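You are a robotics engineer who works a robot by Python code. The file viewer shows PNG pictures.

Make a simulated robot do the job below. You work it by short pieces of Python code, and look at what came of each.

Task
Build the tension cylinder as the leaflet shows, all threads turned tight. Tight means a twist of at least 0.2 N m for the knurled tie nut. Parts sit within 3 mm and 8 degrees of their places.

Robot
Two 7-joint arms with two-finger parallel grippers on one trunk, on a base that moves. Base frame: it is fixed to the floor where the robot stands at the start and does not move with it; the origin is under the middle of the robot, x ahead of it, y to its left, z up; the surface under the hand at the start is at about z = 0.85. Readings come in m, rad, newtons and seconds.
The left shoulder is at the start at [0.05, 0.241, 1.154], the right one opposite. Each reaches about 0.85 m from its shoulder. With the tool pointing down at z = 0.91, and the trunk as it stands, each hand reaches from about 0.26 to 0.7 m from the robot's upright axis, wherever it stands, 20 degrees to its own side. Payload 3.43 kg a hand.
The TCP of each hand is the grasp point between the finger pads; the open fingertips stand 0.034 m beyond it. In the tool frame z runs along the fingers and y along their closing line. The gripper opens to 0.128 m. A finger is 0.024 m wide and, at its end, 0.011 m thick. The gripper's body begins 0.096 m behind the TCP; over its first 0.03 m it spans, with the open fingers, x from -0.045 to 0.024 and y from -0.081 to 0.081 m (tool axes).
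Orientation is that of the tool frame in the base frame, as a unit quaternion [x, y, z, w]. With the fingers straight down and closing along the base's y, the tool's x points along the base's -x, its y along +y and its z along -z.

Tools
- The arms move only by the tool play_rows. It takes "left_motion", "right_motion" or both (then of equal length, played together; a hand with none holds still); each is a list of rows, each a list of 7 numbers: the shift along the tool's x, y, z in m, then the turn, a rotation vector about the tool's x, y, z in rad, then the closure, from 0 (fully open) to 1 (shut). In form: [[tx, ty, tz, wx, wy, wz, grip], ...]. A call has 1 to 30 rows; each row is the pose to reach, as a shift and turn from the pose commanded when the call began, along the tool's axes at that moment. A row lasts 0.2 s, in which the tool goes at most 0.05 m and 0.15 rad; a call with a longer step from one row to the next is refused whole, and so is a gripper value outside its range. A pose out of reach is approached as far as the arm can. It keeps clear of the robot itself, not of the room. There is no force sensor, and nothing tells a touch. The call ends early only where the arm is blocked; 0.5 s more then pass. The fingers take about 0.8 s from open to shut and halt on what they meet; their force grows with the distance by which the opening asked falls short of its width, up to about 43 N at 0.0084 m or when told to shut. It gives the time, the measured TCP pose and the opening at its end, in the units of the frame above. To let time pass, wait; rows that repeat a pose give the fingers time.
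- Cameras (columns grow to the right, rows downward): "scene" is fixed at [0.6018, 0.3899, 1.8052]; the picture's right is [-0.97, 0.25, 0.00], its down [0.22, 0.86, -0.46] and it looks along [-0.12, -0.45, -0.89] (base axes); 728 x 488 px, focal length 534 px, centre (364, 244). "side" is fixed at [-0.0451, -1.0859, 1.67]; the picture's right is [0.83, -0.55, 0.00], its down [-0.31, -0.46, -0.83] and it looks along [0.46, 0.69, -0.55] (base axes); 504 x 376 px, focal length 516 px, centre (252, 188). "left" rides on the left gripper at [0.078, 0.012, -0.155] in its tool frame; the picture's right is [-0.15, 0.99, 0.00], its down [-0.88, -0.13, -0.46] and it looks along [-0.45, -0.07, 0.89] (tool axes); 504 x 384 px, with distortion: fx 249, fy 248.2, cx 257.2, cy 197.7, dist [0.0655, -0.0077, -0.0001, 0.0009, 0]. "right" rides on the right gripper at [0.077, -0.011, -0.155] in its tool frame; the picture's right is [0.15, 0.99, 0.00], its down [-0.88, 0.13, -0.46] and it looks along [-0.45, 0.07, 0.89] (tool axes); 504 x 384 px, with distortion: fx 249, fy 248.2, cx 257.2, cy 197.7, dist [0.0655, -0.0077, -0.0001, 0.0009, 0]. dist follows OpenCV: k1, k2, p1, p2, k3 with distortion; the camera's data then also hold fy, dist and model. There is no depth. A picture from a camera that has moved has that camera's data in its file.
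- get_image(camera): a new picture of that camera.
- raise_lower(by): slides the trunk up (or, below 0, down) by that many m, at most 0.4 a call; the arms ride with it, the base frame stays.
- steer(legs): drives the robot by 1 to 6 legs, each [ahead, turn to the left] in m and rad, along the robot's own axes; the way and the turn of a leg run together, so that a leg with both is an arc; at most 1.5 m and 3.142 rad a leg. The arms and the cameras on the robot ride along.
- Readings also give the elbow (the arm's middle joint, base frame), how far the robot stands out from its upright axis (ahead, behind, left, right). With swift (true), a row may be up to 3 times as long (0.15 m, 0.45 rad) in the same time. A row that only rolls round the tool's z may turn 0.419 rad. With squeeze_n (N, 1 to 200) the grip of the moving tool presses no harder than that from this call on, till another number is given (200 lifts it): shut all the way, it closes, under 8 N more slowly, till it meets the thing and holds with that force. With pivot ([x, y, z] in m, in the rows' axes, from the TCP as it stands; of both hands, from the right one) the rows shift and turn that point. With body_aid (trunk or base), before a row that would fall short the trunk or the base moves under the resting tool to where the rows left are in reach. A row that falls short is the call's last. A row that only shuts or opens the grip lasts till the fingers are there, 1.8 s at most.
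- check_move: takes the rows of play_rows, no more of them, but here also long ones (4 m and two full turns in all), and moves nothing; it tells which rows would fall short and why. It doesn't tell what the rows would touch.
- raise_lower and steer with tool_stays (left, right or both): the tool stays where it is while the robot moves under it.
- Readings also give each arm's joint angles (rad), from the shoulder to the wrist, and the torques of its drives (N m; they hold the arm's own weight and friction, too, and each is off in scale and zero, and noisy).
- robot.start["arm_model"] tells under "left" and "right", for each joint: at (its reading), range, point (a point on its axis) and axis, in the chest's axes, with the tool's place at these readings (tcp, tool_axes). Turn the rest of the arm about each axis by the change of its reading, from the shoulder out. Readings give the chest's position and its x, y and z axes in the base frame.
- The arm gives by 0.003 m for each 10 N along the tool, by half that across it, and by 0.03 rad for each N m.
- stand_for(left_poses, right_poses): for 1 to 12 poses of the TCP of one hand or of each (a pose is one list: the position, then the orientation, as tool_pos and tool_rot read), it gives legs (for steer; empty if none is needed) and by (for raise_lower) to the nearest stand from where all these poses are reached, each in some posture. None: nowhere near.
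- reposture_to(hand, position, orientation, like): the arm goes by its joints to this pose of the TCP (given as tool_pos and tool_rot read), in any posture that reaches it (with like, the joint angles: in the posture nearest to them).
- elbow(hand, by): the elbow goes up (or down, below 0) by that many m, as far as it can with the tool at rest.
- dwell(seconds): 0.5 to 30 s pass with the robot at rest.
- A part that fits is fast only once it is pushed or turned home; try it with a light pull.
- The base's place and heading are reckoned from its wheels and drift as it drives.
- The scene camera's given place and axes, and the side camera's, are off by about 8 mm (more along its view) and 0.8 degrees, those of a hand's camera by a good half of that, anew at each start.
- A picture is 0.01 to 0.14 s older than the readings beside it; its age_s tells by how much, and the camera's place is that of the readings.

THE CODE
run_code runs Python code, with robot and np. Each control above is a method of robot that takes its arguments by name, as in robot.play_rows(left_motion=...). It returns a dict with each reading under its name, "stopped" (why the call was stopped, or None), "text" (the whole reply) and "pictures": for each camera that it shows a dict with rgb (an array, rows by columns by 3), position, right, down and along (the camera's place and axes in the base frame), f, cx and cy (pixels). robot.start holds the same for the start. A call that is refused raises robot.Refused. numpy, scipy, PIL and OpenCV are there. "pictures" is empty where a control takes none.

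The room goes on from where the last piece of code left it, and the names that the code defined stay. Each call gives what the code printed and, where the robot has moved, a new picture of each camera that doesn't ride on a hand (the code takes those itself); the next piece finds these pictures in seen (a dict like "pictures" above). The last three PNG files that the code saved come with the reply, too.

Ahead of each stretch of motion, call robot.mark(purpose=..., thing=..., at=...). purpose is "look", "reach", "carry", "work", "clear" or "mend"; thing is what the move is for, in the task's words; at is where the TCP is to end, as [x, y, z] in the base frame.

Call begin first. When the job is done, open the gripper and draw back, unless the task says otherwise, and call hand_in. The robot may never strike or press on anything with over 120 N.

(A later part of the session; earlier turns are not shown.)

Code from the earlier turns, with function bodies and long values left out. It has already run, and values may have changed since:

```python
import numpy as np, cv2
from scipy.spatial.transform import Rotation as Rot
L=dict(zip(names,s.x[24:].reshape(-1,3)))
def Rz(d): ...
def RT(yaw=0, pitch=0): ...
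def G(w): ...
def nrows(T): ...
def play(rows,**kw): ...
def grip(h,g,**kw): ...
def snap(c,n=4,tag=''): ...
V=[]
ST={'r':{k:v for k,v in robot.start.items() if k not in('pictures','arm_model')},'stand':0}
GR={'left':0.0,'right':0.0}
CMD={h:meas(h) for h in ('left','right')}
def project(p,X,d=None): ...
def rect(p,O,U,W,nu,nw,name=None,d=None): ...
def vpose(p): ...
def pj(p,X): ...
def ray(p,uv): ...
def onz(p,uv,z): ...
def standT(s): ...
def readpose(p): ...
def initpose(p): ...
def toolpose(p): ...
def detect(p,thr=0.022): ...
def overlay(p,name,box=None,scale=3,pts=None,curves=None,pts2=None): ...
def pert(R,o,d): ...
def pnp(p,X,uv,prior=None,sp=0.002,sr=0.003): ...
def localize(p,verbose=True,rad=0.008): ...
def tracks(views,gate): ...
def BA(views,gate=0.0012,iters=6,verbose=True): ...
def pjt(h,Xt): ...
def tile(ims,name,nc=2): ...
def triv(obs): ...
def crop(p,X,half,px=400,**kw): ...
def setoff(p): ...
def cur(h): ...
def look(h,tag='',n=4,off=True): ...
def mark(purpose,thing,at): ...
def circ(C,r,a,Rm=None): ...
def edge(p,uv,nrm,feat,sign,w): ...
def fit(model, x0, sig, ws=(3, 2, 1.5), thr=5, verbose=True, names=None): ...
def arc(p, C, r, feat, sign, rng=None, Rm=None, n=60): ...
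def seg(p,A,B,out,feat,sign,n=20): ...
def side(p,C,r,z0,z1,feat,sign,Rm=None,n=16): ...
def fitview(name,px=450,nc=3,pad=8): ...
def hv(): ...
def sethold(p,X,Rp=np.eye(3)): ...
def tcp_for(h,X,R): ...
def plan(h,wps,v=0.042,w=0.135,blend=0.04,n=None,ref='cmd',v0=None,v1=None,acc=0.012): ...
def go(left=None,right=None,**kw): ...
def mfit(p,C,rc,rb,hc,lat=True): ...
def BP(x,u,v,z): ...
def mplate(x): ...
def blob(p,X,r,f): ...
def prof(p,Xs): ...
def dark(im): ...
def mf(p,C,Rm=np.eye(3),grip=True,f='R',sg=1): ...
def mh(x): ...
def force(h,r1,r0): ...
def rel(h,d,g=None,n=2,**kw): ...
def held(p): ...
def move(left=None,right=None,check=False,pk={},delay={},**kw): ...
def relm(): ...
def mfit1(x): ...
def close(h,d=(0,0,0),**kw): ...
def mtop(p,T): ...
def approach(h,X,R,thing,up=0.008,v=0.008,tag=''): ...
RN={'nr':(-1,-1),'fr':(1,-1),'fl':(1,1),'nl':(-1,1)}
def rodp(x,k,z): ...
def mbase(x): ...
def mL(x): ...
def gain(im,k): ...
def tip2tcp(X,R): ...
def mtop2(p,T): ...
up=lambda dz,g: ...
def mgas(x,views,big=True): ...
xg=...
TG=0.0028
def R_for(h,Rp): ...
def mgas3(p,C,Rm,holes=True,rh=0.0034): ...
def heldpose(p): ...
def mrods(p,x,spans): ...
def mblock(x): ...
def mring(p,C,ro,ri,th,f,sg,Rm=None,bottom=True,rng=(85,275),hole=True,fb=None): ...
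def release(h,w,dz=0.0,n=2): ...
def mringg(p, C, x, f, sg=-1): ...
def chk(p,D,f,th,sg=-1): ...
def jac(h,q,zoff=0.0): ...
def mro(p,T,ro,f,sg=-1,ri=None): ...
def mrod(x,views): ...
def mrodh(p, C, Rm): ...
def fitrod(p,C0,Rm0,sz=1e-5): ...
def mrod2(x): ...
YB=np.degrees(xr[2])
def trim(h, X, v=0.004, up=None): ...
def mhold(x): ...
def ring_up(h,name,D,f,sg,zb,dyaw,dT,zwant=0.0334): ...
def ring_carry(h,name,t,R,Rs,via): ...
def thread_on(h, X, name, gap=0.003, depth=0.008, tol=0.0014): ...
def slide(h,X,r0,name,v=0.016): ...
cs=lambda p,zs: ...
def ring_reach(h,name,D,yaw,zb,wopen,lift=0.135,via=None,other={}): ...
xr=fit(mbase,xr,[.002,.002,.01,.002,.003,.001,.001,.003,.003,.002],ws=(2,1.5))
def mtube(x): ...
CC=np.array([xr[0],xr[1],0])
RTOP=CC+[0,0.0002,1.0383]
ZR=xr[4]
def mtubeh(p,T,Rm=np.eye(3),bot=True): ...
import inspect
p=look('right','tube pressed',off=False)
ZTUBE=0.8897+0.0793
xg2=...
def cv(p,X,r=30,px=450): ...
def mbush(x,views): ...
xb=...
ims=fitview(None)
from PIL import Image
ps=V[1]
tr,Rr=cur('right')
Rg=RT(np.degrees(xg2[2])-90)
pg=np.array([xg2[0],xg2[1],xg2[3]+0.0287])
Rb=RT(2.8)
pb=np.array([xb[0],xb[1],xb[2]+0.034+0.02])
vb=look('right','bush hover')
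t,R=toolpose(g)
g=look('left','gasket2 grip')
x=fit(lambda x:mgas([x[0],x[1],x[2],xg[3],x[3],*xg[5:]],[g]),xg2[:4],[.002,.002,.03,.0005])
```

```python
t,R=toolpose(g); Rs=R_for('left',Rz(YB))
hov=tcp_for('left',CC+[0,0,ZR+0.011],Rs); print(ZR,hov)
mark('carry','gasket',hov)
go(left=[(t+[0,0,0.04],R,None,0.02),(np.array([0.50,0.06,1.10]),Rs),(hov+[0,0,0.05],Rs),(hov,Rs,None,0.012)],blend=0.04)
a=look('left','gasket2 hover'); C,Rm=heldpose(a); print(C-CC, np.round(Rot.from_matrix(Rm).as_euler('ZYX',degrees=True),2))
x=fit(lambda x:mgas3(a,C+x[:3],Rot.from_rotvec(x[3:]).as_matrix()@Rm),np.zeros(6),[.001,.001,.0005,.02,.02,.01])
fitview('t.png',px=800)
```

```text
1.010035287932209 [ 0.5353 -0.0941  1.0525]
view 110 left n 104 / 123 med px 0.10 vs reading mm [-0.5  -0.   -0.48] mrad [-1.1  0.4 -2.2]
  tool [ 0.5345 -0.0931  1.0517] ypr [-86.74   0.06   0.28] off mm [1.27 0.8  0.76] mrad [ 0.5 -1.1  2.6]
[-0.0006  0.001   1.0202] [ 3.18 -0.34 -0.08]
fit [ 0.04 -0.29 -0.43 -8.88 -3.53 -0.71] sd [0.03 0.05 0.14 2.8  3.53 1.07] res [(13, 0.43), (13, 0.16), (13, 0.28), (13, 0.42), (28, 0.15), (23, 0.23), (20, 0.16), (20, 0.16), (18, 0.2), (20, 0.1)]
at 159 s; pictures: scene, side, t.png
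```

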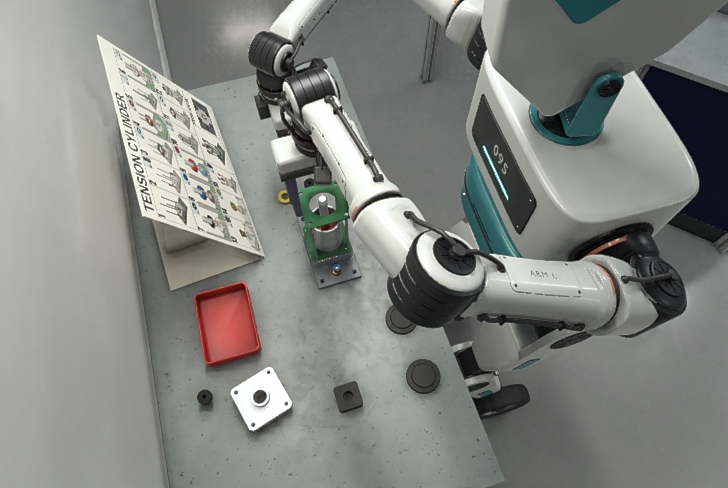

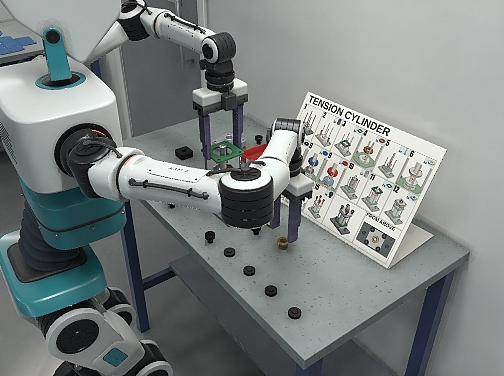

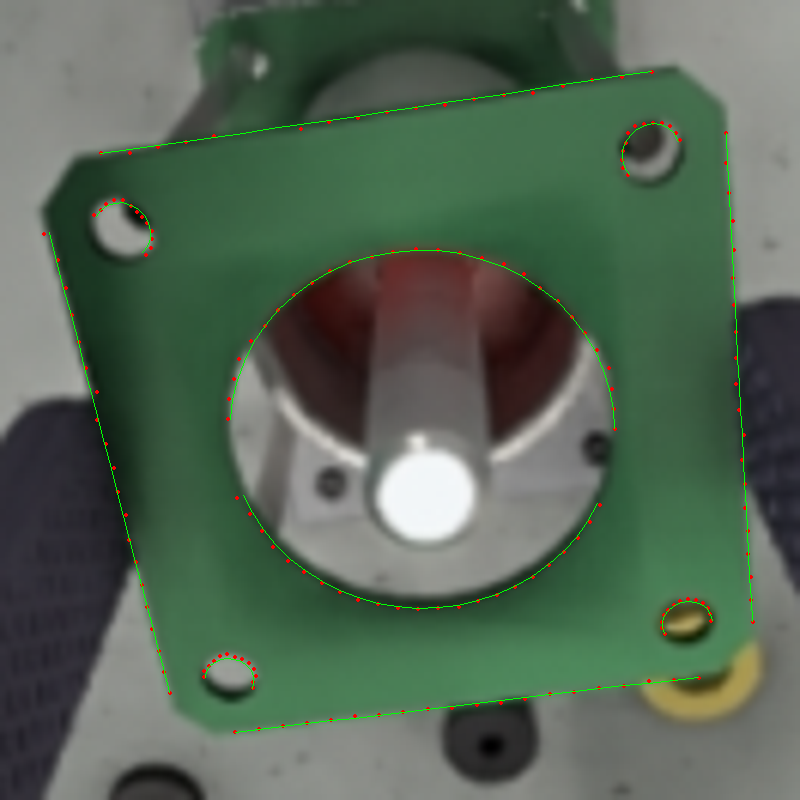

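```python
sethold(a,C+[0,-0.00015,-0.0002],Rm)
Rs=R_for('left',Rz(YB)); X=CC+[0,0,ZR]
tg=tcp_for('left',X+[0,0,0.003],Rs)
go(left=[(tg+[0,0,0.004],Rs),(tg,Rs)],v=0.006,blend=0.001)
b=look('left','gasket2 near'); r0=ST['r']; C,Rm=heldpose(b); print(np.round((C-X)*1000,2), np.round(Rot.from_matrix(Rm).as_euler('ZYX',degrees=True),2))
for k in RN: print(k,np.round((C+Rm@np.array([RN[k][0],RN[k][1],0])*0.032-rodp(xr,k,ZR))*1000,2))
```

```text
hold [ 0.0006 -0.0002  0.0317]
view 111 left n 97 / 107 med px 0.09 vs reading mm [-0.35  0.45 -0.19] mrad [-0.4 -0.8  0.4]
  tool [ 0.5356 -0.0944  1.0448] ypr [-87.26   0.21  -0.2 ] off mm [1.59 0.35 0.82] mrad [1.6 1.3 0.2]
[ 0.24 -0.42  3.06] [2.65 0.14 0.07]
nr [ 0.19 -0.31  3.09]
fr [ 0.13 -0.47  2.94]
fl [ 0.29 -0.53  3.02]
nl [ 0.35 -0.37  3.17]
at 160 s; pictures: scene, side
```

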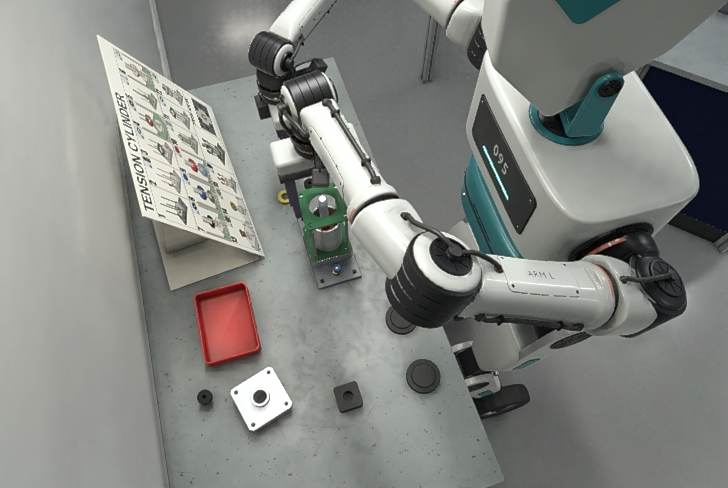

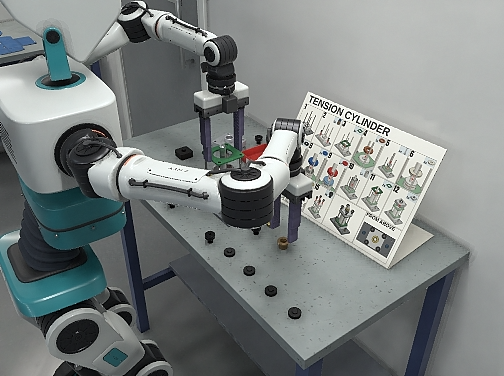

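```python
e=held(b)-X; k=0.4*np.r_[e[:2],0]
trim('left',X+k+[0,0,-0.008],v=0.004,up=0.009); c=look('left','gasket2 on',off=False); F=force('left',ST['r'],r0); e=held(c)-X+[0,0,0.008]
print('on err',np.round(e*1000,2),'F',np.round(F,1))
C,Rm=heldpose(c); x=fit(lambda x:mgas3(c,C+x[:3],Rot.from_rotvec(x[3:]).as_matrix()@Rm,holes=False),np.zeros(6),[.001,.001,.002,.05,.05,.01])
ok=e[2]<0.0018 and F[2]<4.5 and abs(x[2])<0.0015 and np.abs(x[3:5]).max()<0.03
print(ok)
if ok:
    setoff(c); p,F=slide('left',CC+[0,0,ZTUBE-0.0005],r0,'gasket2',v=0.012)
    C,Rm=heldpose(p); x=fit(lambda x:mgas3(p,C+x[:3],Rot.from_rotvec(x[3:]).as_matrix()@Rm,holes=False),np.zeros(6),[.001,.001,.002,.05,.05,.01]); print(C+x[:3])
fitview('t.png',px=800)
```

```text
view 112 left n 93 / 105 med px 0.08 vs reading mm [-0.16  0.46  0.19] mrad [ 0.3 -0.1  1.2]
on err [ 0.04 -0.1  -0.81] F [ 0.2 -0.  -0.5]
fit [  0.06  -0.23  -0.35 -11.74  -1.74  -1.18] sd [0.03 0.06 0.17 3.35 4.36 1.47] res [(28, 0.18), (16, 0.21), (20, 0.08), (18, 0.28), (18, 0.19), (20, 0.11)]
True
  tool [ 0.5354 -0.0941  1.0329] ypr [-87.21   0.19  -0.2 ] off mm [1.53 0.42 0.  ] mrad [1.3 1.3 1. ]
view 113 left n 84 / 93 med px 0.09 vs reading mm [-0.24 -0.22  0.19] mrad [-0.3 -0.7  0.6]
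down err [-0.78 -0.27  2.59] F [0.  0.2 3.1]
fit [ -0.01  -0.16  -0.71 -12.6    7.52  -1.86] sd [0.04 0.08 0.21 4.47 4.82 1.73] res [(28, 0.19), (15, 0.15), (19, 0.24), (13, 0.19), (18, 0.22), (13, 0.13)]
[ 0.5343 -0.0938  0.9704]
at 162 s; pictures: scene, side, t.png
```

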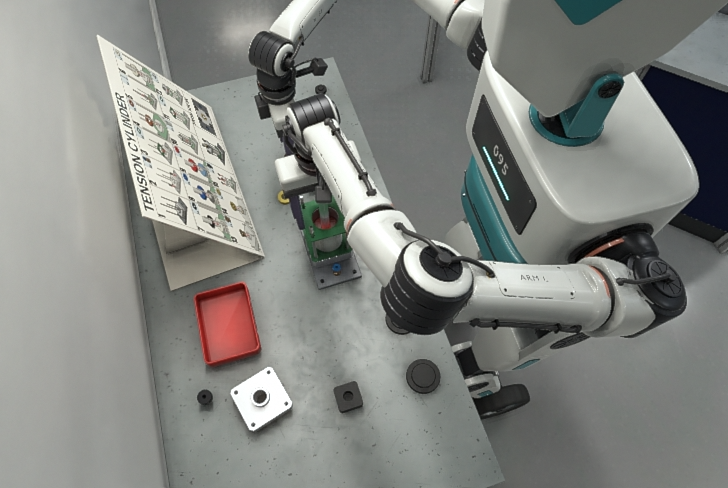

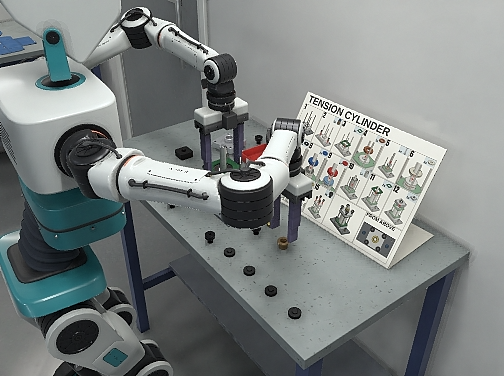

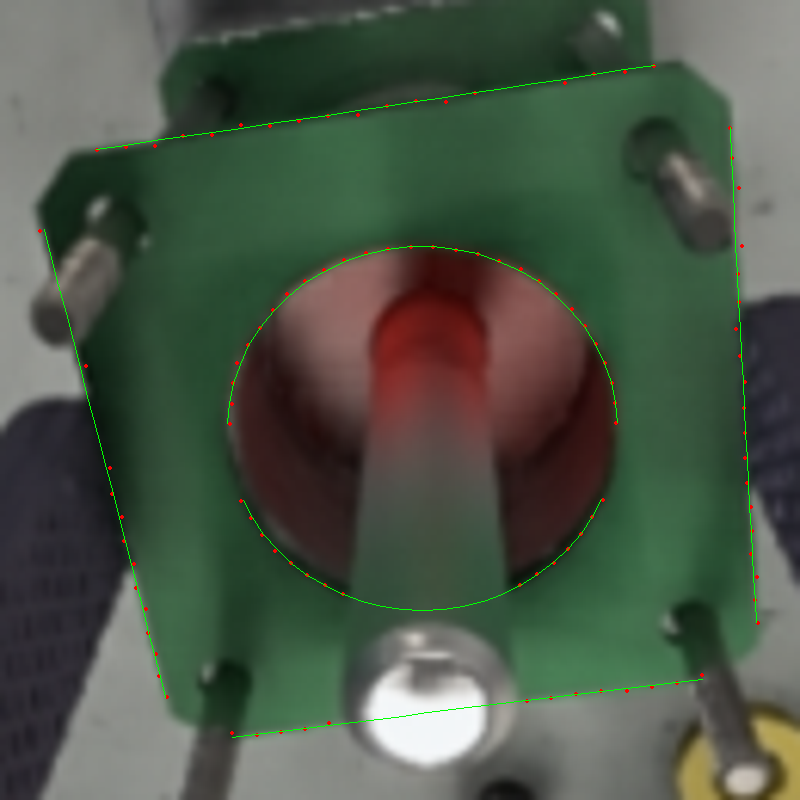

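```python
Cc=np.array([0.7163,0.1735,0.878])
vs=[q for q in V if q['cam'] in('left','right') and q.get('n',0)>15 and ((Cc-q['oc'])@q['Rc'][:,2] if True else 0)>0.05]
out=[]
for q in vs:
    u=pj(q,np.array([Cc]))[0]
    if 20<u[0]<490 and 20<u[1]<270: out.append((q['id'],q['cam'][0],round(float(np.linalg.norm(q['oc']-Cc)),3),tuple(np.round(u).astype(int).tolist())))
print(out)
```

```text
[(2, 'l', 0.567, (277, 268)), (3, 'r', 0.647, (363, 269)), (4, 'l', 0.488, (271, 218)), (5, 'r', 0.584, (385, 222)), (6, 'l', 0.275, (324, 22)), (14, 'l', 0.253, (302, 152)), (20, 'r', 0.278, (433, 80)), (21, 'r', 0.24, (476, 84)), (22, 'r', 0.24, (482, 84)), (34, 'r', 0.377, (215, 251)), (41, 'l', 0.325, (315, 99)), (43, 'l', 0.324, (266, 188)), (44, 'l', 0.392, (363, 144)), (52, 'l', 0.326, (391, 162)), (54, 'l', 0.326, (389, 162)), (63, 'l', 0.272, (482, 53)), (66, 'r', 0.529, (380, 260)), (67, 'r', 0.52, (383, 261)), (68, 'r', 0.512, (386, 266)), (72, 'l', 0.272, (481, 52)), (73, 'r', 0.747, (73, 218)), (77, 'r', 0.528, (379, 261)), (78, 'r', 0.519, (382, 260)), (79, 'r', 0.513, (385, 265)), (85, 'r', 0.528, (378, 260)), (86, 'r', 0.521, (383, 260)), (87, 'r', 0.513, (386, 265))]
at 162 s; pictures: none, as the robot has not moved
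```

```python
tile([crop(V[i],Cc,0.075,px=500) for i in (14,20,41,43,52,4)],'t.png',3)
tile([crop(V[1],Cc,0.075,px=600),crop(V[0],Cc,0.075,px=600)],'u.png',2)
```

```text
at 162 s; pictures: t.png, u.png
```

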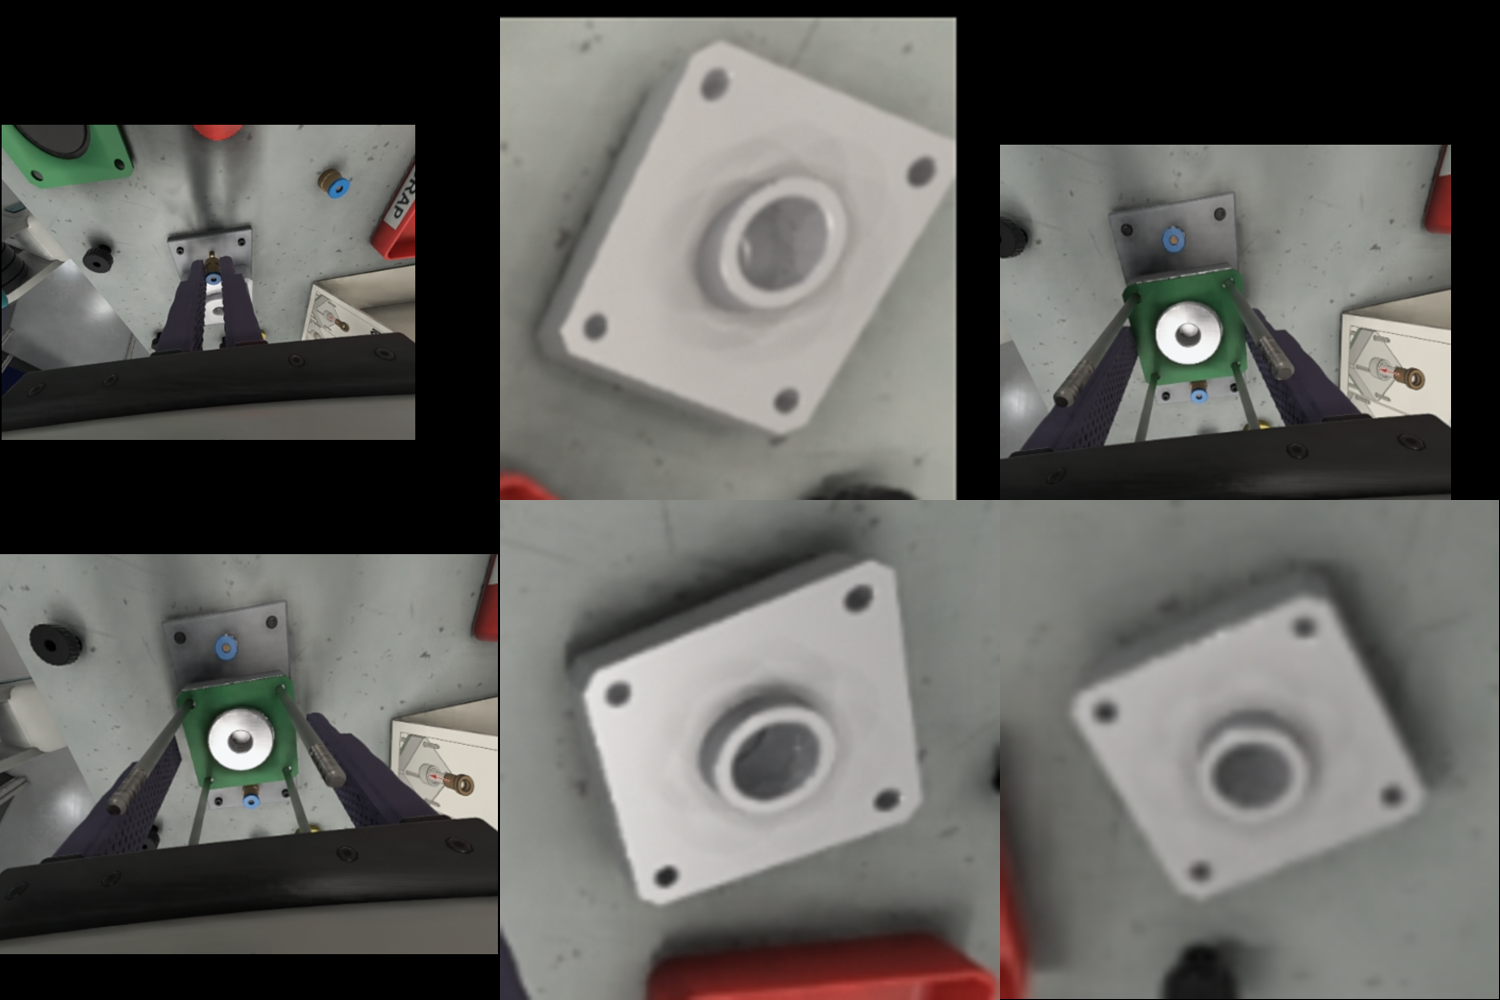

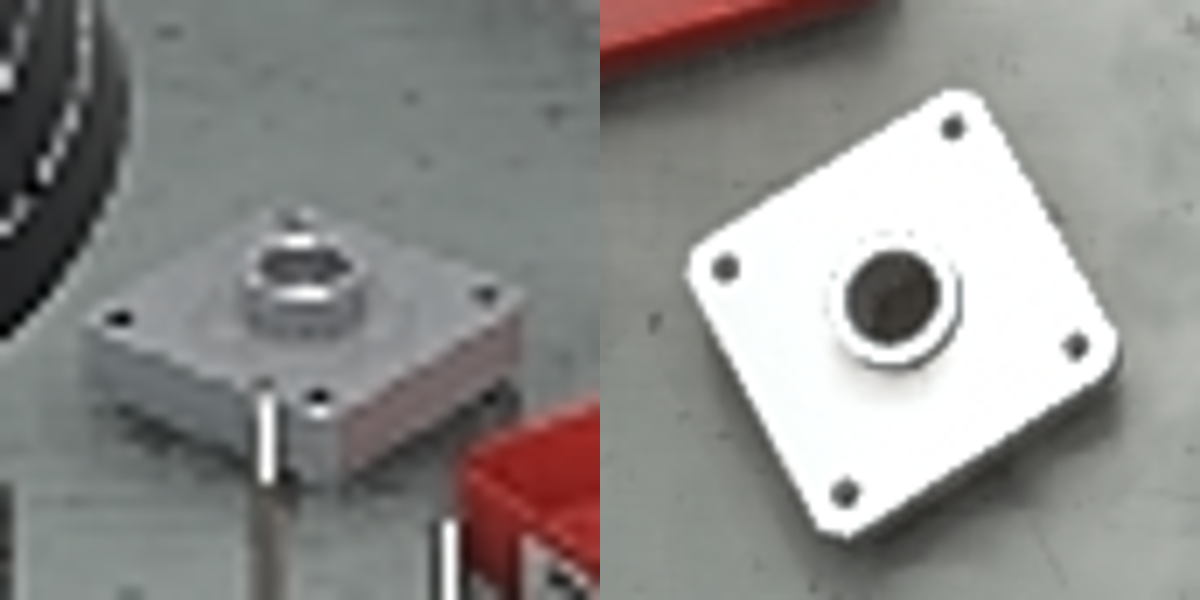

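```python
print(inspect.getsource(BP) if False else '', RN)
def mcap(p,T,Rm,rh=0.0034,hs=0.0409,hb=0.010,rbo=0.0148,rbi=0.0113,edges=True,skip=()):
    M=[]
    for k in RN:
        if k not in skip: M.append(arc(p,T+Rm@np.array([RN[k][0],RN[k][1],0])*0.032,rh,'lum',1,None,Rm,n=24))
    M.append(arc(p,T+Rm[:,2]*hb,rbi,'lum',1,None,Rm,n=40))
    M.append(arc(p,T+Rm[:,2]*hb,rbo,'lum',-1,(-60,60),Rm))
    if edges:
        for n_,t_ in ((Rm[:,0],Rm[:,1]),(-Rm[:,0],Rm[:,1]),(Rm[:,1],Rm[:,0]),(-Rm[:,1],Rm[:,0])):
            Cq=T+n_*hs; M.append(seg(p,Cq-0.033*t_,Cq+0.033*t_,n_,'lum',-1))
    return M
xc=fit(lambda x:sum([mcap(V[i],np.array([x[0],x[1],x[3]]),Rz(np.degrees(x[2])),*x[4:]) for i in (20,52,54,4,21)],[]),[0.7163,0.1735,np.radians(18.5),0.8782,0.0034,0.0409,0.010,0.0148,0.0113],[.003,.003,.05,.003,.0005,.001,.003,.002,.002],ws=(3,2,1.5))
print(np.degrees(xc[2]))
fitview('t.png',px=500)
T=np.array([xc[0],xc[1],xc[3]]); Rm=Rz(np.degrees(xc[2]))
def boxc(T,Rm,z,hs=0.041): return np.array([T+Rm@np.array([a*hs,b*hs,z]) for a,b in ((1,1),(1,-1),(-1,-1),(-1,1),(1,1))])
tile([crop(V[i],Cc,0.07,px=700,curves=[pj(V[i],boxc(T,Rm,z)) for z in (0,-0.016)]) for i in (1,52)],'u.png',2)
```

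```text
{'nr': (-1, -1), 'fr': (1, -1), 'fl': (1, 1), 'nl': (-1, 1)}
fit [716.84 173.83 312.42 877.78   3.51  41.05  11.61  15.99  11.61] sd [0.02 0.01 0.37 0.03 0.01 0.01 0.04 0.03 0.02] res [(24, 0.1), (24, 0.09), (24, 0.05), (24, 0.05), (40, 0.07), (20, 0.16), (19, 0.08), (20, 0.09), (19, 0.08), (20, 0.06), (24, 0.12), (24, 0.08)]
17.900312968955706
at 162 s; pictures: t.png, u.png
```

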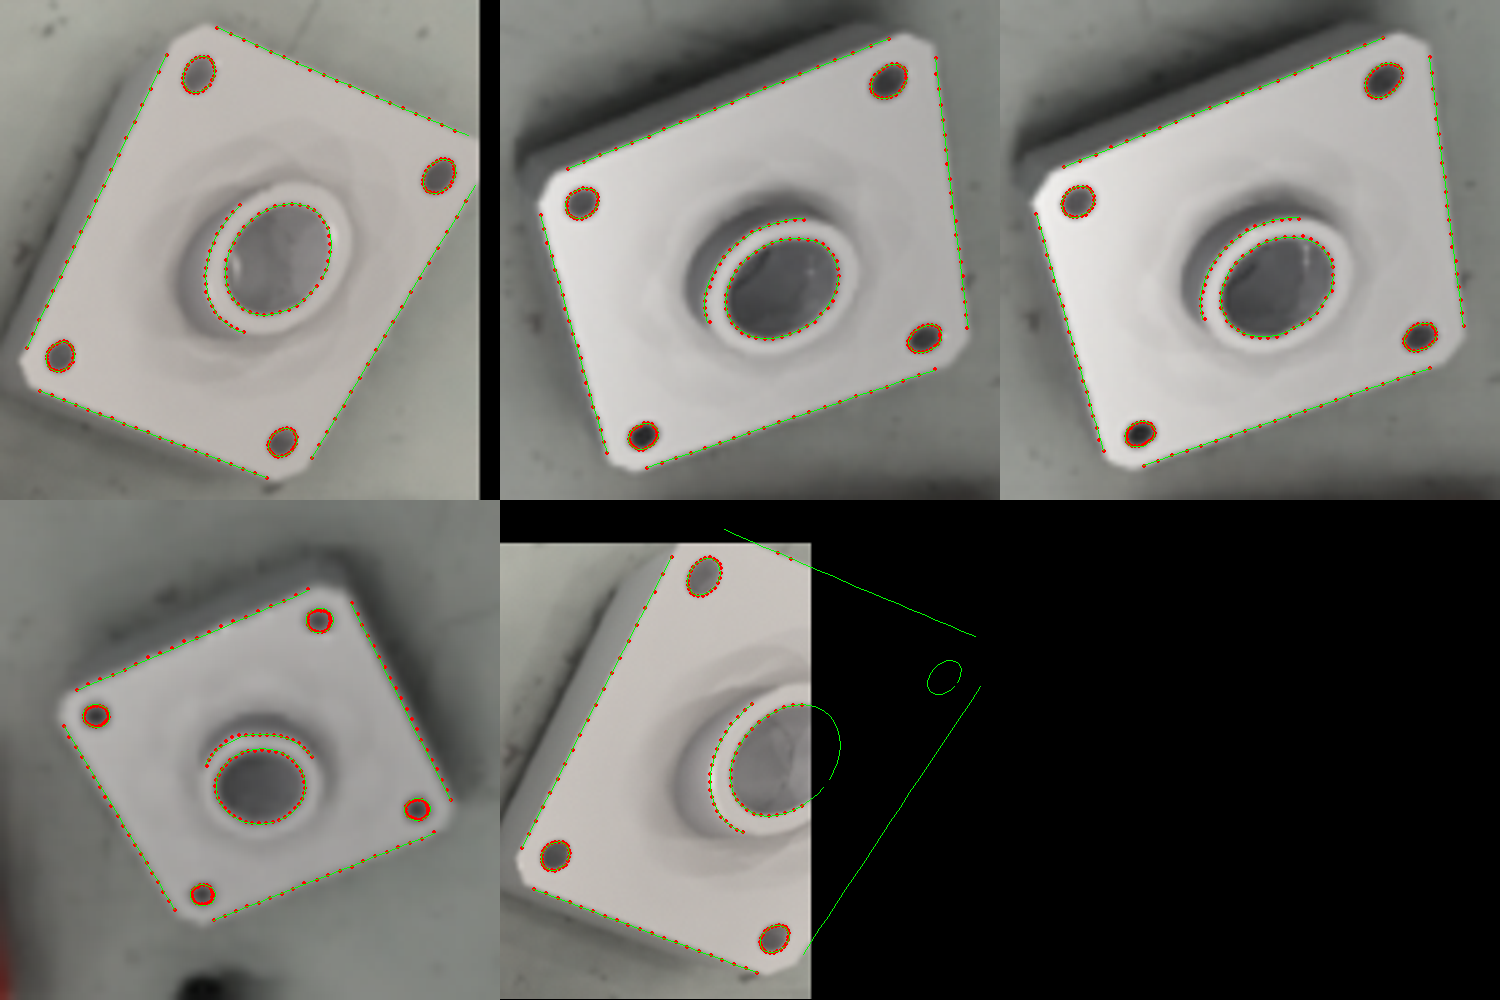

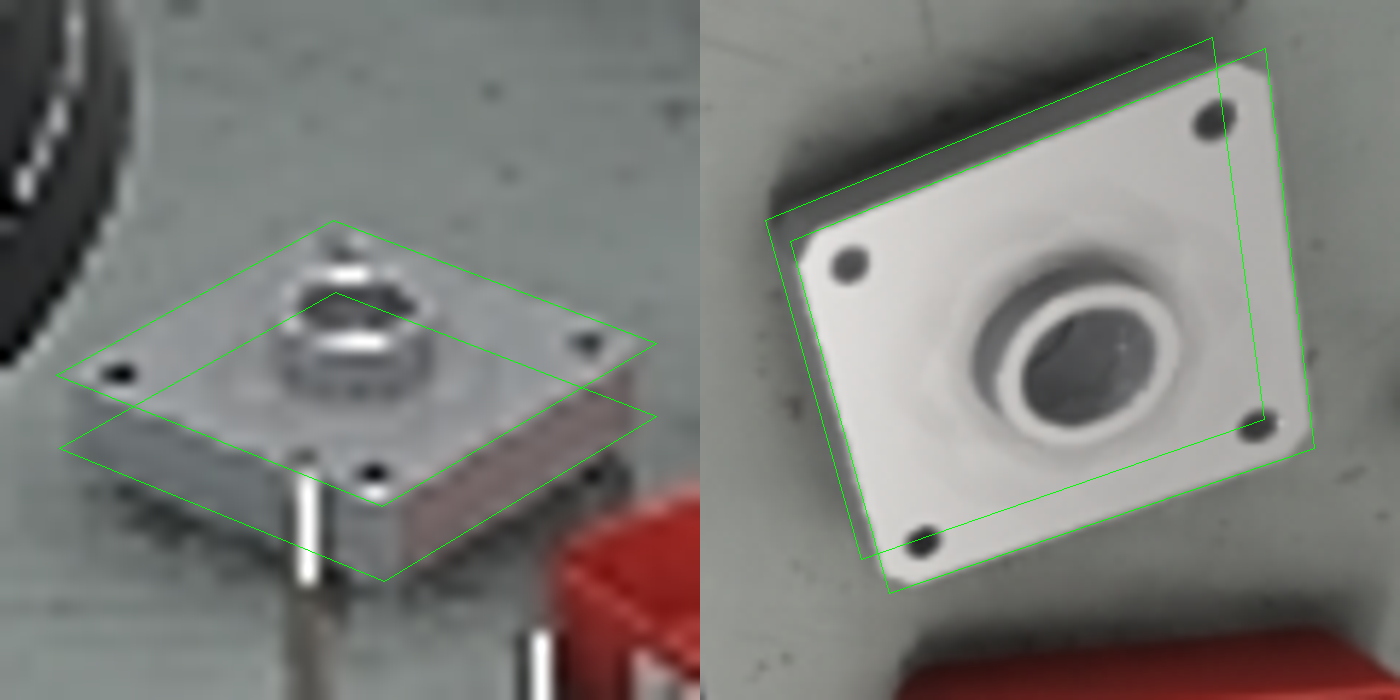

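```python
t,R=toolpose(p); mark('clear','gasket',t+[0,0,0.09])
dd=[float(v) for v in CMD['left'][1].T@np.array([0.0007,0.0002,0.0016])]
r=play({'left':[dd+[0,0,0,GR['left']],dd+[0,0,0,G(0.102)]]}); print(r['left_gripper_width']); assert r['left_gripper_width']>0.098
tl,Rl=cur('left'); Rc=RT(np.degrees(xc[2])-90); pc=np.array([xc[0],xc[1],0.863+0.0343])
mark('reach','top cap',pc)
go(left=[(tl+[0,0,0.105],Rl,None,0.03),(np.array([0.66,0.09,1.07]),Rc),(pc+[0,0,0.08],Rc),(pc+[0,0,0.036],Rc,None,0.02)],blend=0.03)
vc=look('left','cap hover')
x=fit(lambda x:mcap(vc,np.array([x[0],x[1],x[3]]),Rz(np.degrees(x[2])),*xc[4:]),xc[:4],[.002,.002,.03,.001])
t,R=toolpose(vc); print('in tool',R.T@(np.array([x[0],x[1],x[3]])-t))
Image.fromarray(vc['rgb']).resize((1008,768)).save('t.png')
```

```text
0.1017
view 114 left n 103 / 124 med px 0.10 vs reading mm [ 0.03 -0.46 -0.82] mrad [ 0.6  0.2 -1. ]
  tool [0.7164 0.1741 0.933 ] ypr [-72.1    0.15  -0.05] off mm [ 1.06  0.66 -0.31] mrad [3.6 2.9 1.1]
fit [716.88 173.67 312.01 877.63] sd [0.03 0.04 0.83 0.12] res [(24, 0.07), (24, 0.12), (24, 0.24), (24, 0.29), (40, 0.21), (20, 0.24), (20, 0.09), (18, 0.21), (20, 0.1), (20, 0.12)]
in tool [-0.0007  0.0004  0.0554]
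at 166 s; pictures: scene, side, t.png
```

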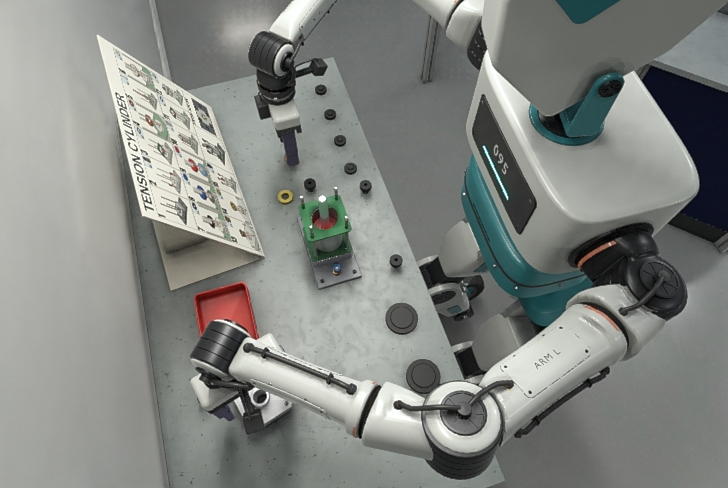

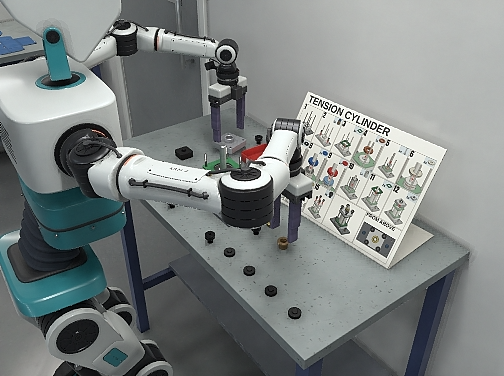

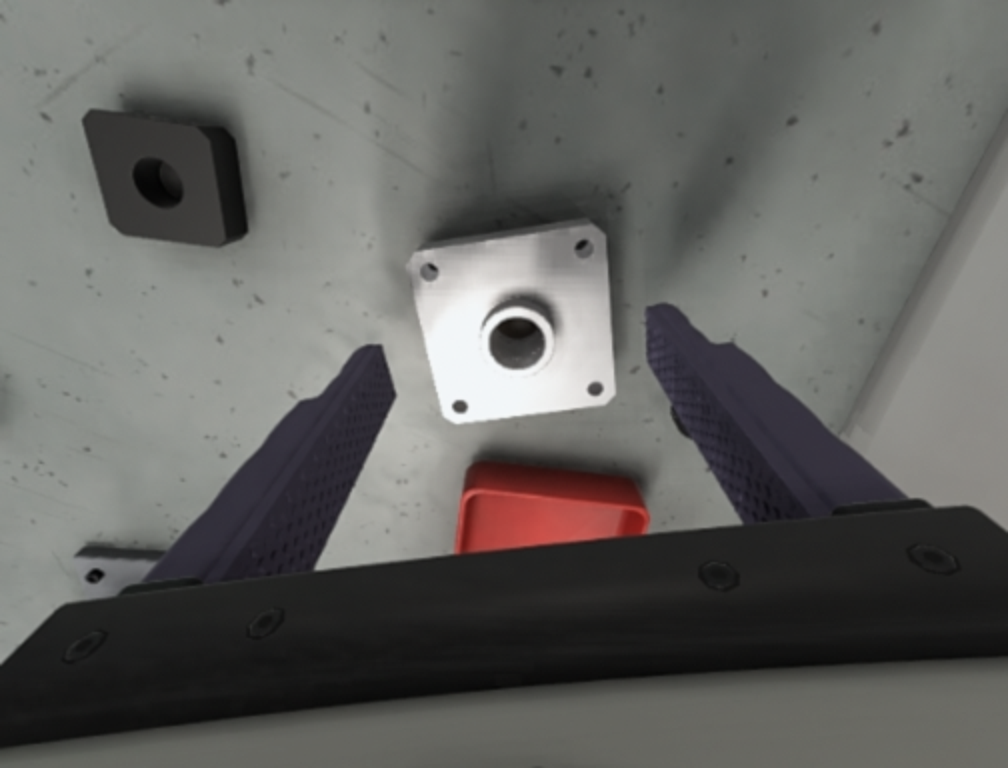

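```python
pc=np.array([xc[0],xc[1]-0.0001,0.863+0.0343]); Rcur=cur('left')[1]
go(left=[(pc+[0,0,0.008],Rcur,None,0.014),(pc,Rcur,None,0.006)])
g=look('left','cap around'); t,R=toolpose(g); dT=R.T@(np.array([xc[0],xc[1],xc[3]])-t); print('in tool',dT)
assert abs(dT[1])<0.003 and abs(dT[0])<0.003
close('left',[0,dT[1]*0.9,0] if abs(dT[1])>0.0008 else (0,0,0))
g=look('left','cap grip')
x=fit(lambda x:mcap(g,np.array([x[0],x[1],x[3]]),Rz(np.degrees(x[2])),*xc[4:]),xc[:4],[.002,.002,.03,.0005])
TC=0.017
sethold(g,[x[0],x[1],x[3]-TC],Rz(np.degrees(x[2])))
fitview('t.png',px=700)
```

```text
view 115 left n 64 / 79 med px 0.11 vs reading mm [ 0.63 -0.47 -0.45] mrad [ 0.2  0.2 -0.7]
  tool [0.7177 0.1731 0.8968] ypr [-72.13   0.16  -0.07] off mm [ 1.94  0.06 -0.85] mrad [3.6 3.3 0.6]
in tool [ 0.0009 -0.0006  0.019 ]
width 0.0817 t 168.5
view 116 left n 66 / 81 med px 0.11 vs reading mm [ 0.49 -0.36 -0.51] mrad [-0.1 -0.4 -0.7]
  tool [0.7176 0.173  0.8967] ypr [-72.13   0.14  -0.02] off mm [ 1.77 -0.1  -0.89] mrad [3.4 2.4 0.6]
fit [717.04 173.75 311.97 877.65] sd [0.03 0.04 0.7  0.09] res [(24, 0.13), (24, 0.11), (20, 0.29), (17, 0.28), (40, 0.32), (20, 0.46), (20, 0.1), (14, 0.09), (18, 0.13), (20, 0.12)]
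hold [ 0.0008 -0.0002  0.0361]
at 169 s; pictures: scene, side, t.png
```

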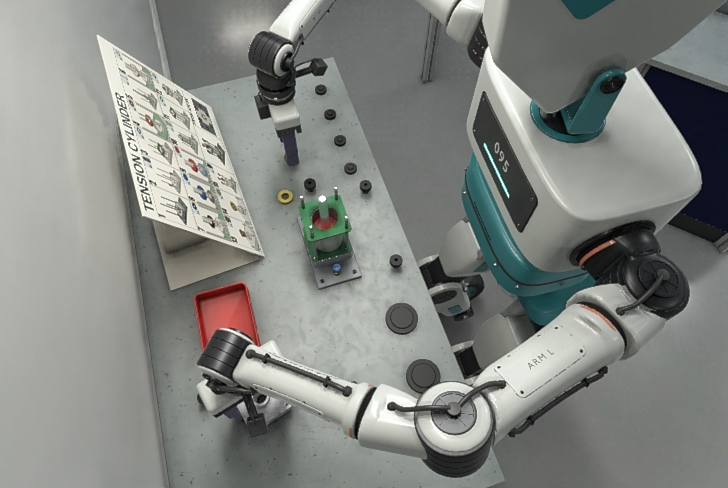

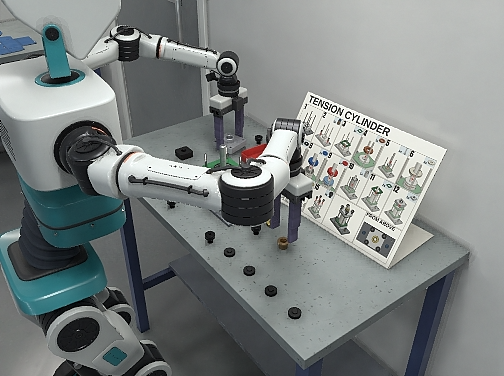

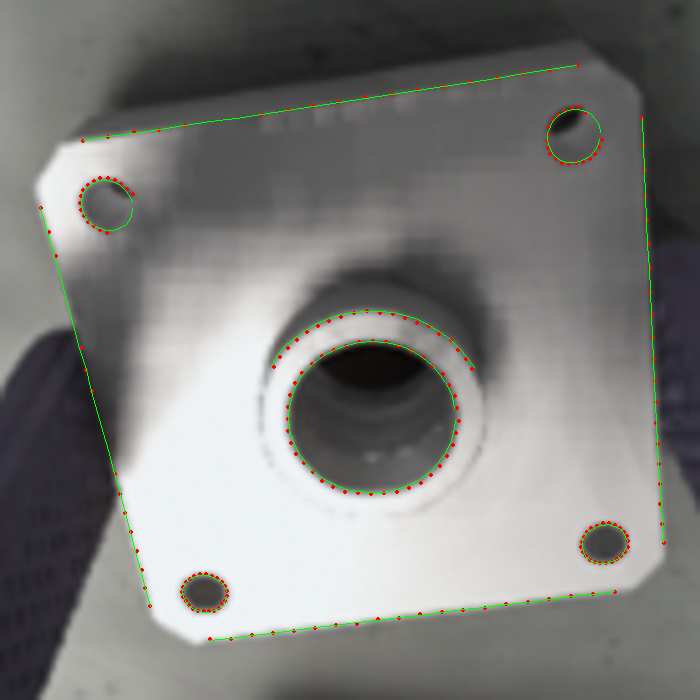

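```python
xp=fit(lambda x:[arc(V[i],x[:3],x[3],'lum',-1,None,n=40) for i in (110,111,112,113)],[*RTOP,0.0059],[.002,.002,.0005,.0005]); print('rod top',xp[:3]-CC, RTOP-CC)
ims=fitview(None,px=300)
t,R=toolpose(g); Rs=R_for('left',Rz(YB))
hov=tcp_for('left',CC+[0,0,RTOP[2]+0.010+0.012],Rs); print(hov)
mark('carry','top cap',hov)
go(left=[(t+[0,0,0.05],R,None,0.02),(np.array([0.63,0.04,1.105]),Rs),(hov+[0.008,0.012,0.028],Rs),(hov,Rs,None,0.012)],blend=0.04)
a=look('left','cap hover'); C,Rm=heldpose(a); print(C-CC, np.round(Rot.from_matrix(Rm).as_euler('ZYX',degrees=True),2))
def capfit(a,sig=[.001,.001,.0005,.02,.02,.01],**kw):
    C,Rm=heldpose(a)
    def m(x):
        R_=Rot.from_rotvec(x[3:]).as_matrix()@Rm; return mcap(a,C+x[:3]+R_[:,2]*TC,R_,*xc[4:],**kw)
    return fit(m,np.zeros(6),sig)
x=capfit(a)
tile(fitview(None,px=600)+ims[:1]+ims[3:],'t.png',3)
```

```text
fit [ 534.87  -94.07 1037.29    5.89] sd [0.03 0.16 0.32 0.03] res [(39, 0.16), (40, 0.15), (40, 0.17), (38, 0.66)]
rod top [-0.0002 -0.0007  1.0373] [0.     0.0002 1.0383]
[ 0.5353 -0.0942  1.0964]
view 117 left n 87 / 105 med px 0.11 vs reading mm [ 0.49  0.62 -0.55] mrad [-0.4  0.5 -0.9]
  tool [ 0.5362 -0.0942  1.0975] ypr [-87.34  -0.     0.12] off mm [ 2.67 -0.04  0.21] mrad [ 1.1 -0.2 -1.8]
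[ 0.001  -0.      1.0614] [ 2.66 -0.14 -0.14]
fit [ 0.03  0.23  0.38  8.96 -2.03  1.56] sd [0.04 0.07 0.1  1.72 2.02 0.81] res [(24, 0.11), (24, 0.07), (24, 0.16), (23, 0.21), (40, 0.42), (20, 0.23), (20, 0.13), (11, 0.11), (13, 0.04), (20, 0.16)]
at 172 s; pictures: scene, side, t.png
```

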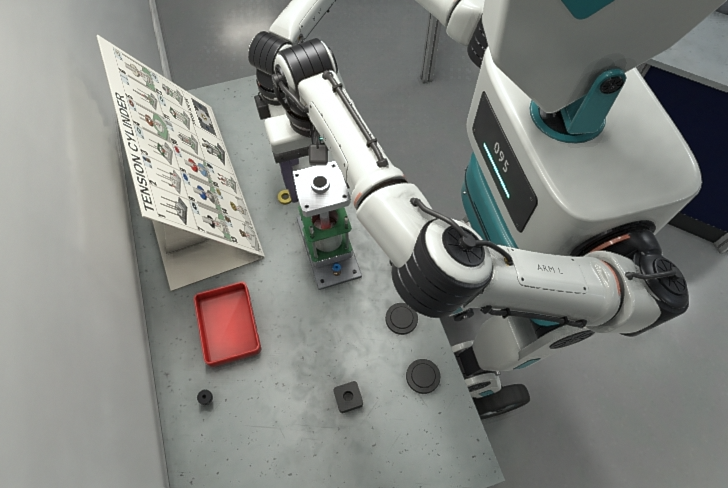

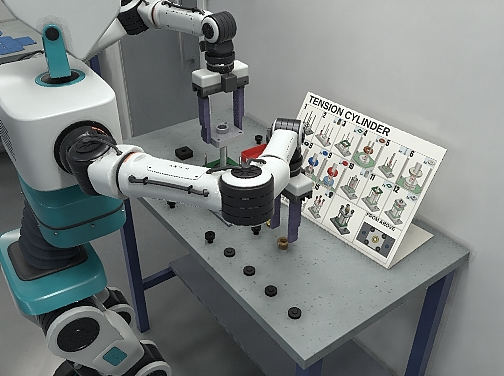

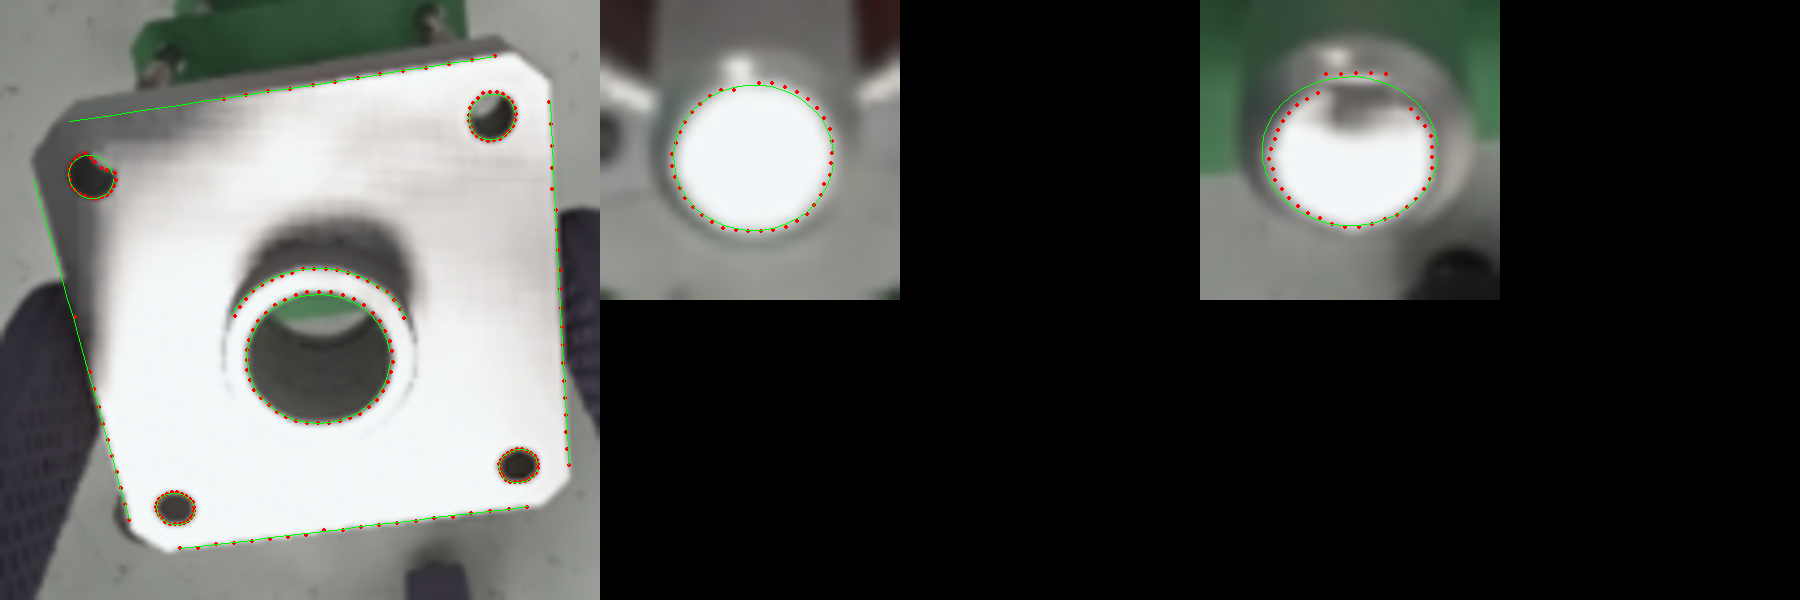

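```python
X=CC+[0,0,ZR]; r0=ST['r']
trim('left',X+[0,0,0.004],v=0.012,up=0.046)
b=look('left','cap near'); print('F',force('left',ST['r'],r0)); r0=ST['r']; C,Rm=heldpose(b); print(np.round((C-X)*1000,2), np.round(Rot.from_matrix(Rm).as_euler('ZYX',degrees=True),2))
x=capfit(b)
for k in RN: print(k,np.round((C+Rm@np.array([RN[k][0],RN[k][1],0])*0.032-rodp(xr,k,ZR))*1000,2))
fitview('t.png',px=700)
```

```text
view 118 left n 94 / 106 med px 0.10 vs reading mm [0.3  0.36 0.04] mrad [-0.   0.2 -0.5]
  tool [ 0.534  -0.0951  1.05  ] ypr [-87.28  -0.01   0.17] off mm [ 1.41 -0.96  0.12] mrad [ 0.9 -1.1 -0.6]
F [ 1.3247  0.2847 -0.8045]
[-1.22 -0.92  3.91] [ 2.73 -0.2  -0.15]
fit [0.04 0.21 0.36 7.75 0.74 0.68] sd [0.04 0.07 0.11 1.75 2.03 0.8 ] res [(24, 0.12), (24, 0.05), (24, 0.18), (22, 0.27), (40, 0.36), (20, 0.26), (15, 0.08), (12, 0.08), (11, 0.06), (20, 0.15)]
nr [-1.23 -0.85  3.88]
fr [-1.3  -0.93  4.1 ]
fl [-1.22 -1.    3.93]
nl [-1.15 -0.92  3.71]
at 174 s; pictures: scene, side, t.png
```

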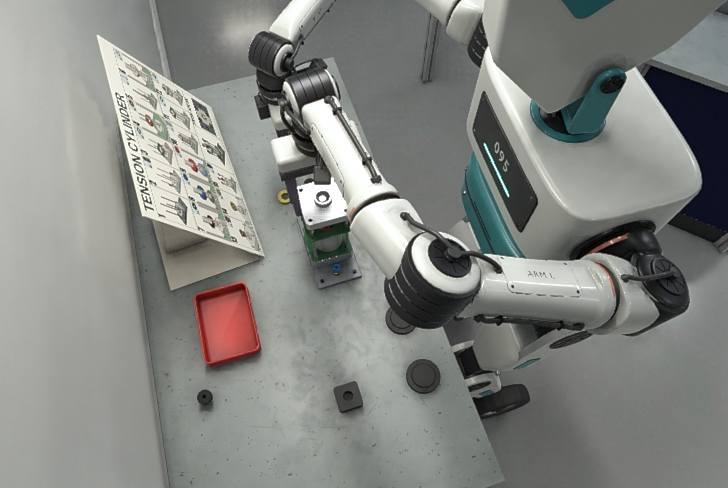

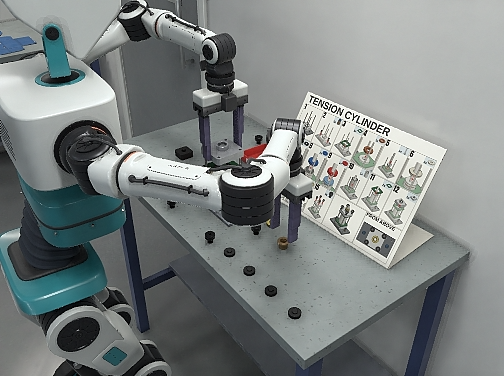

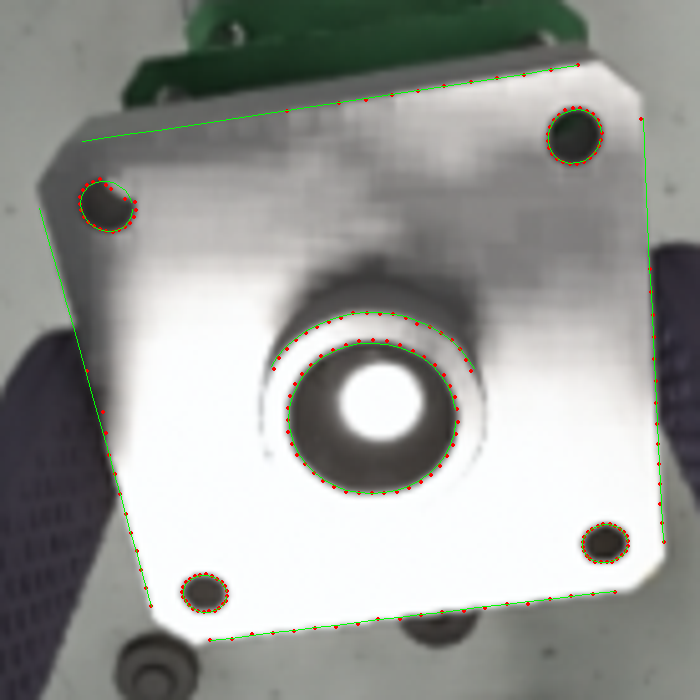

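```python
sethold(b,C+[0,0.00012,0.0002],Rm); e=held(b)-X
trim('left',X+[0.25*e[0],0.25*e[1],0.002],v=0.004); b=look('left','cap near2'); e=held(b)-X; print('near err',np.round(e*1000,2)); r0=ST['r']
assert np.hypot(*e[:2])<0.0009
k=0.4*np.r_[e[:2],0]
trim('left',X+k+[0,0,-0.008],v=0.004,up=0.009); c=look('left','cap on',off=False); F=force('left',ST['r'],r0); e=held(c)-X+[0,0,0.008]
print('on err',np.round(e*1000,2),'F',np.round(F,1)); x=capfit(c,[.001,.001,.002,.05,.05,.01])
fitview('t.png',px=700)
```

```text
hold [ 0.0009 -0.0002  0.0359]
view 119 left n 95 / 110 med px 0.08 vs reading mm [-0.57  0.71  0.21] mrad [-0.8 -0.2 -0.8]
  tool [ 0.5344 -0.0938  1.0488] ypr [-87.31  -0.02   0.21] off mm [ 0.88 -0.3   1.02] mrad [ 0.9 -1.7 -1.2]
near err [-0.82  0.46  2.91]
Traceback (most recent call last):
  File "code103", line 3, in <module>
    assert np.hypot(*e[:2])<0.0009
           ^^^^^^^^^^^^^^^^^^^^^^^
AssertionError
at 174 s; pictures: scene, side
```

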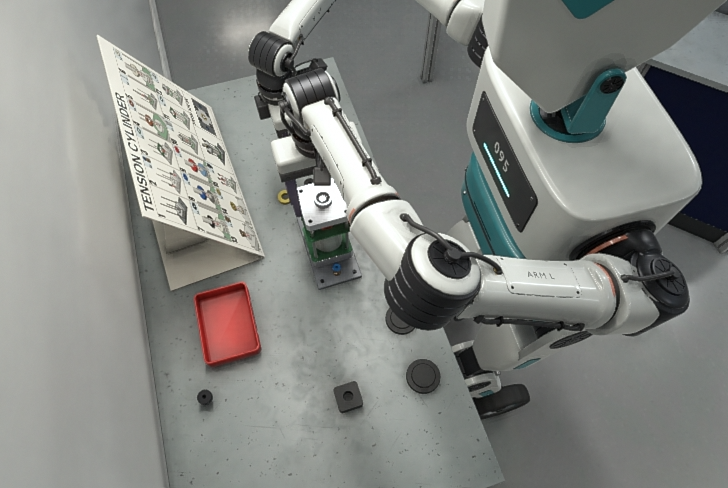

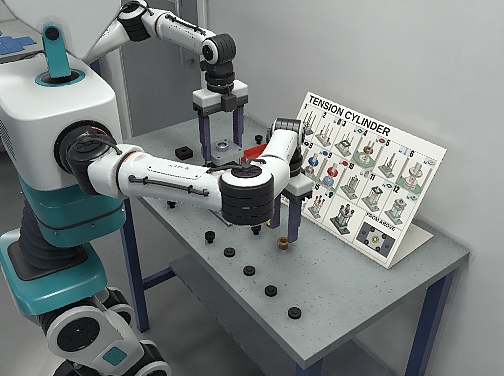

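```python
k=0.35*np.r_[e[:2],0]
trim('left',X+k+[0,0,-0.008],v=0.004,up=0.0095); c=look('left','cap on',off=False); F=force('left',ST['r'],r0); e=held(c)-X+[0,0,0.008]
print('on err',np.round(e*1000,2),'F',np.round(F,1)); x=capfit(c,[.001,.001,.002,.05,.05,.01])
ok=e[2]<0.0018 and F[2]<4.5 and abs(x[2])<0.0015 and np.abs(x[3:5]).max()<0.03
print(ok)
if ok:
    setoff(c); p,F=slide('left',CC+[0,0,0.9732-0.001],r0,'cap',v=0.008); x=capfit(p,[.001,.001,.002,.05,.05,.01]); print(held(p)+x[:3])
fitview('t.png',px=700)
```

```text
view 120 left n 97 / 112 med px 0.10 vs reading mm [-0.12  0.34 -0.38] mrad [-0.1 -1.2 -0.7]
on err [ 0.2   0.31 -0.13] F [-0.3  0.1 -0. ]
fit [ 0.06  0.1   0.17  7.99 -2.06  0.76] sd [0.04 0.07 0.11 1.76 2.09 0.76] res [(24, 0.09), (24, 0.07), (24, 0.13), (24, 0.18), (40, 0.51), (20, 0.28), (20, 0.12), (12, 0.07), (13, 0.06), (20, 0.17)]
True
  tool [ 0.5354 -0.094   1.0378] ypr [-87.33   0.02   0.18] off mm [ 1.38 -0.18  0.89] mrad [ 1.6 -1.2 -1.5]
view 121 left n 95 / 105 med px 0.10 vs reading mm [-0.22  0.48 -0.24] mrad [0.4 0.3 0.8]
down err [ 0.71  0.71 18.94] F [-2.1  1.7 40.8]
fit [ 0.04 -0.07  0.02  4.87  7.62 -1.29] sd [0.04 0.08 0.12 1.97 2.38 0.88] res [(19, 0.27), (22, 0.15), (24, 0.35), (24, 0.28), (29, 0.47), (18, 0.36), (15, 0.07), (13, 0.04), (10, 0.09), (20, 0.11)]
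[ 0.5358 -0.0927  0.9912]
at 176 s; pictures: scene, side, t.png
```

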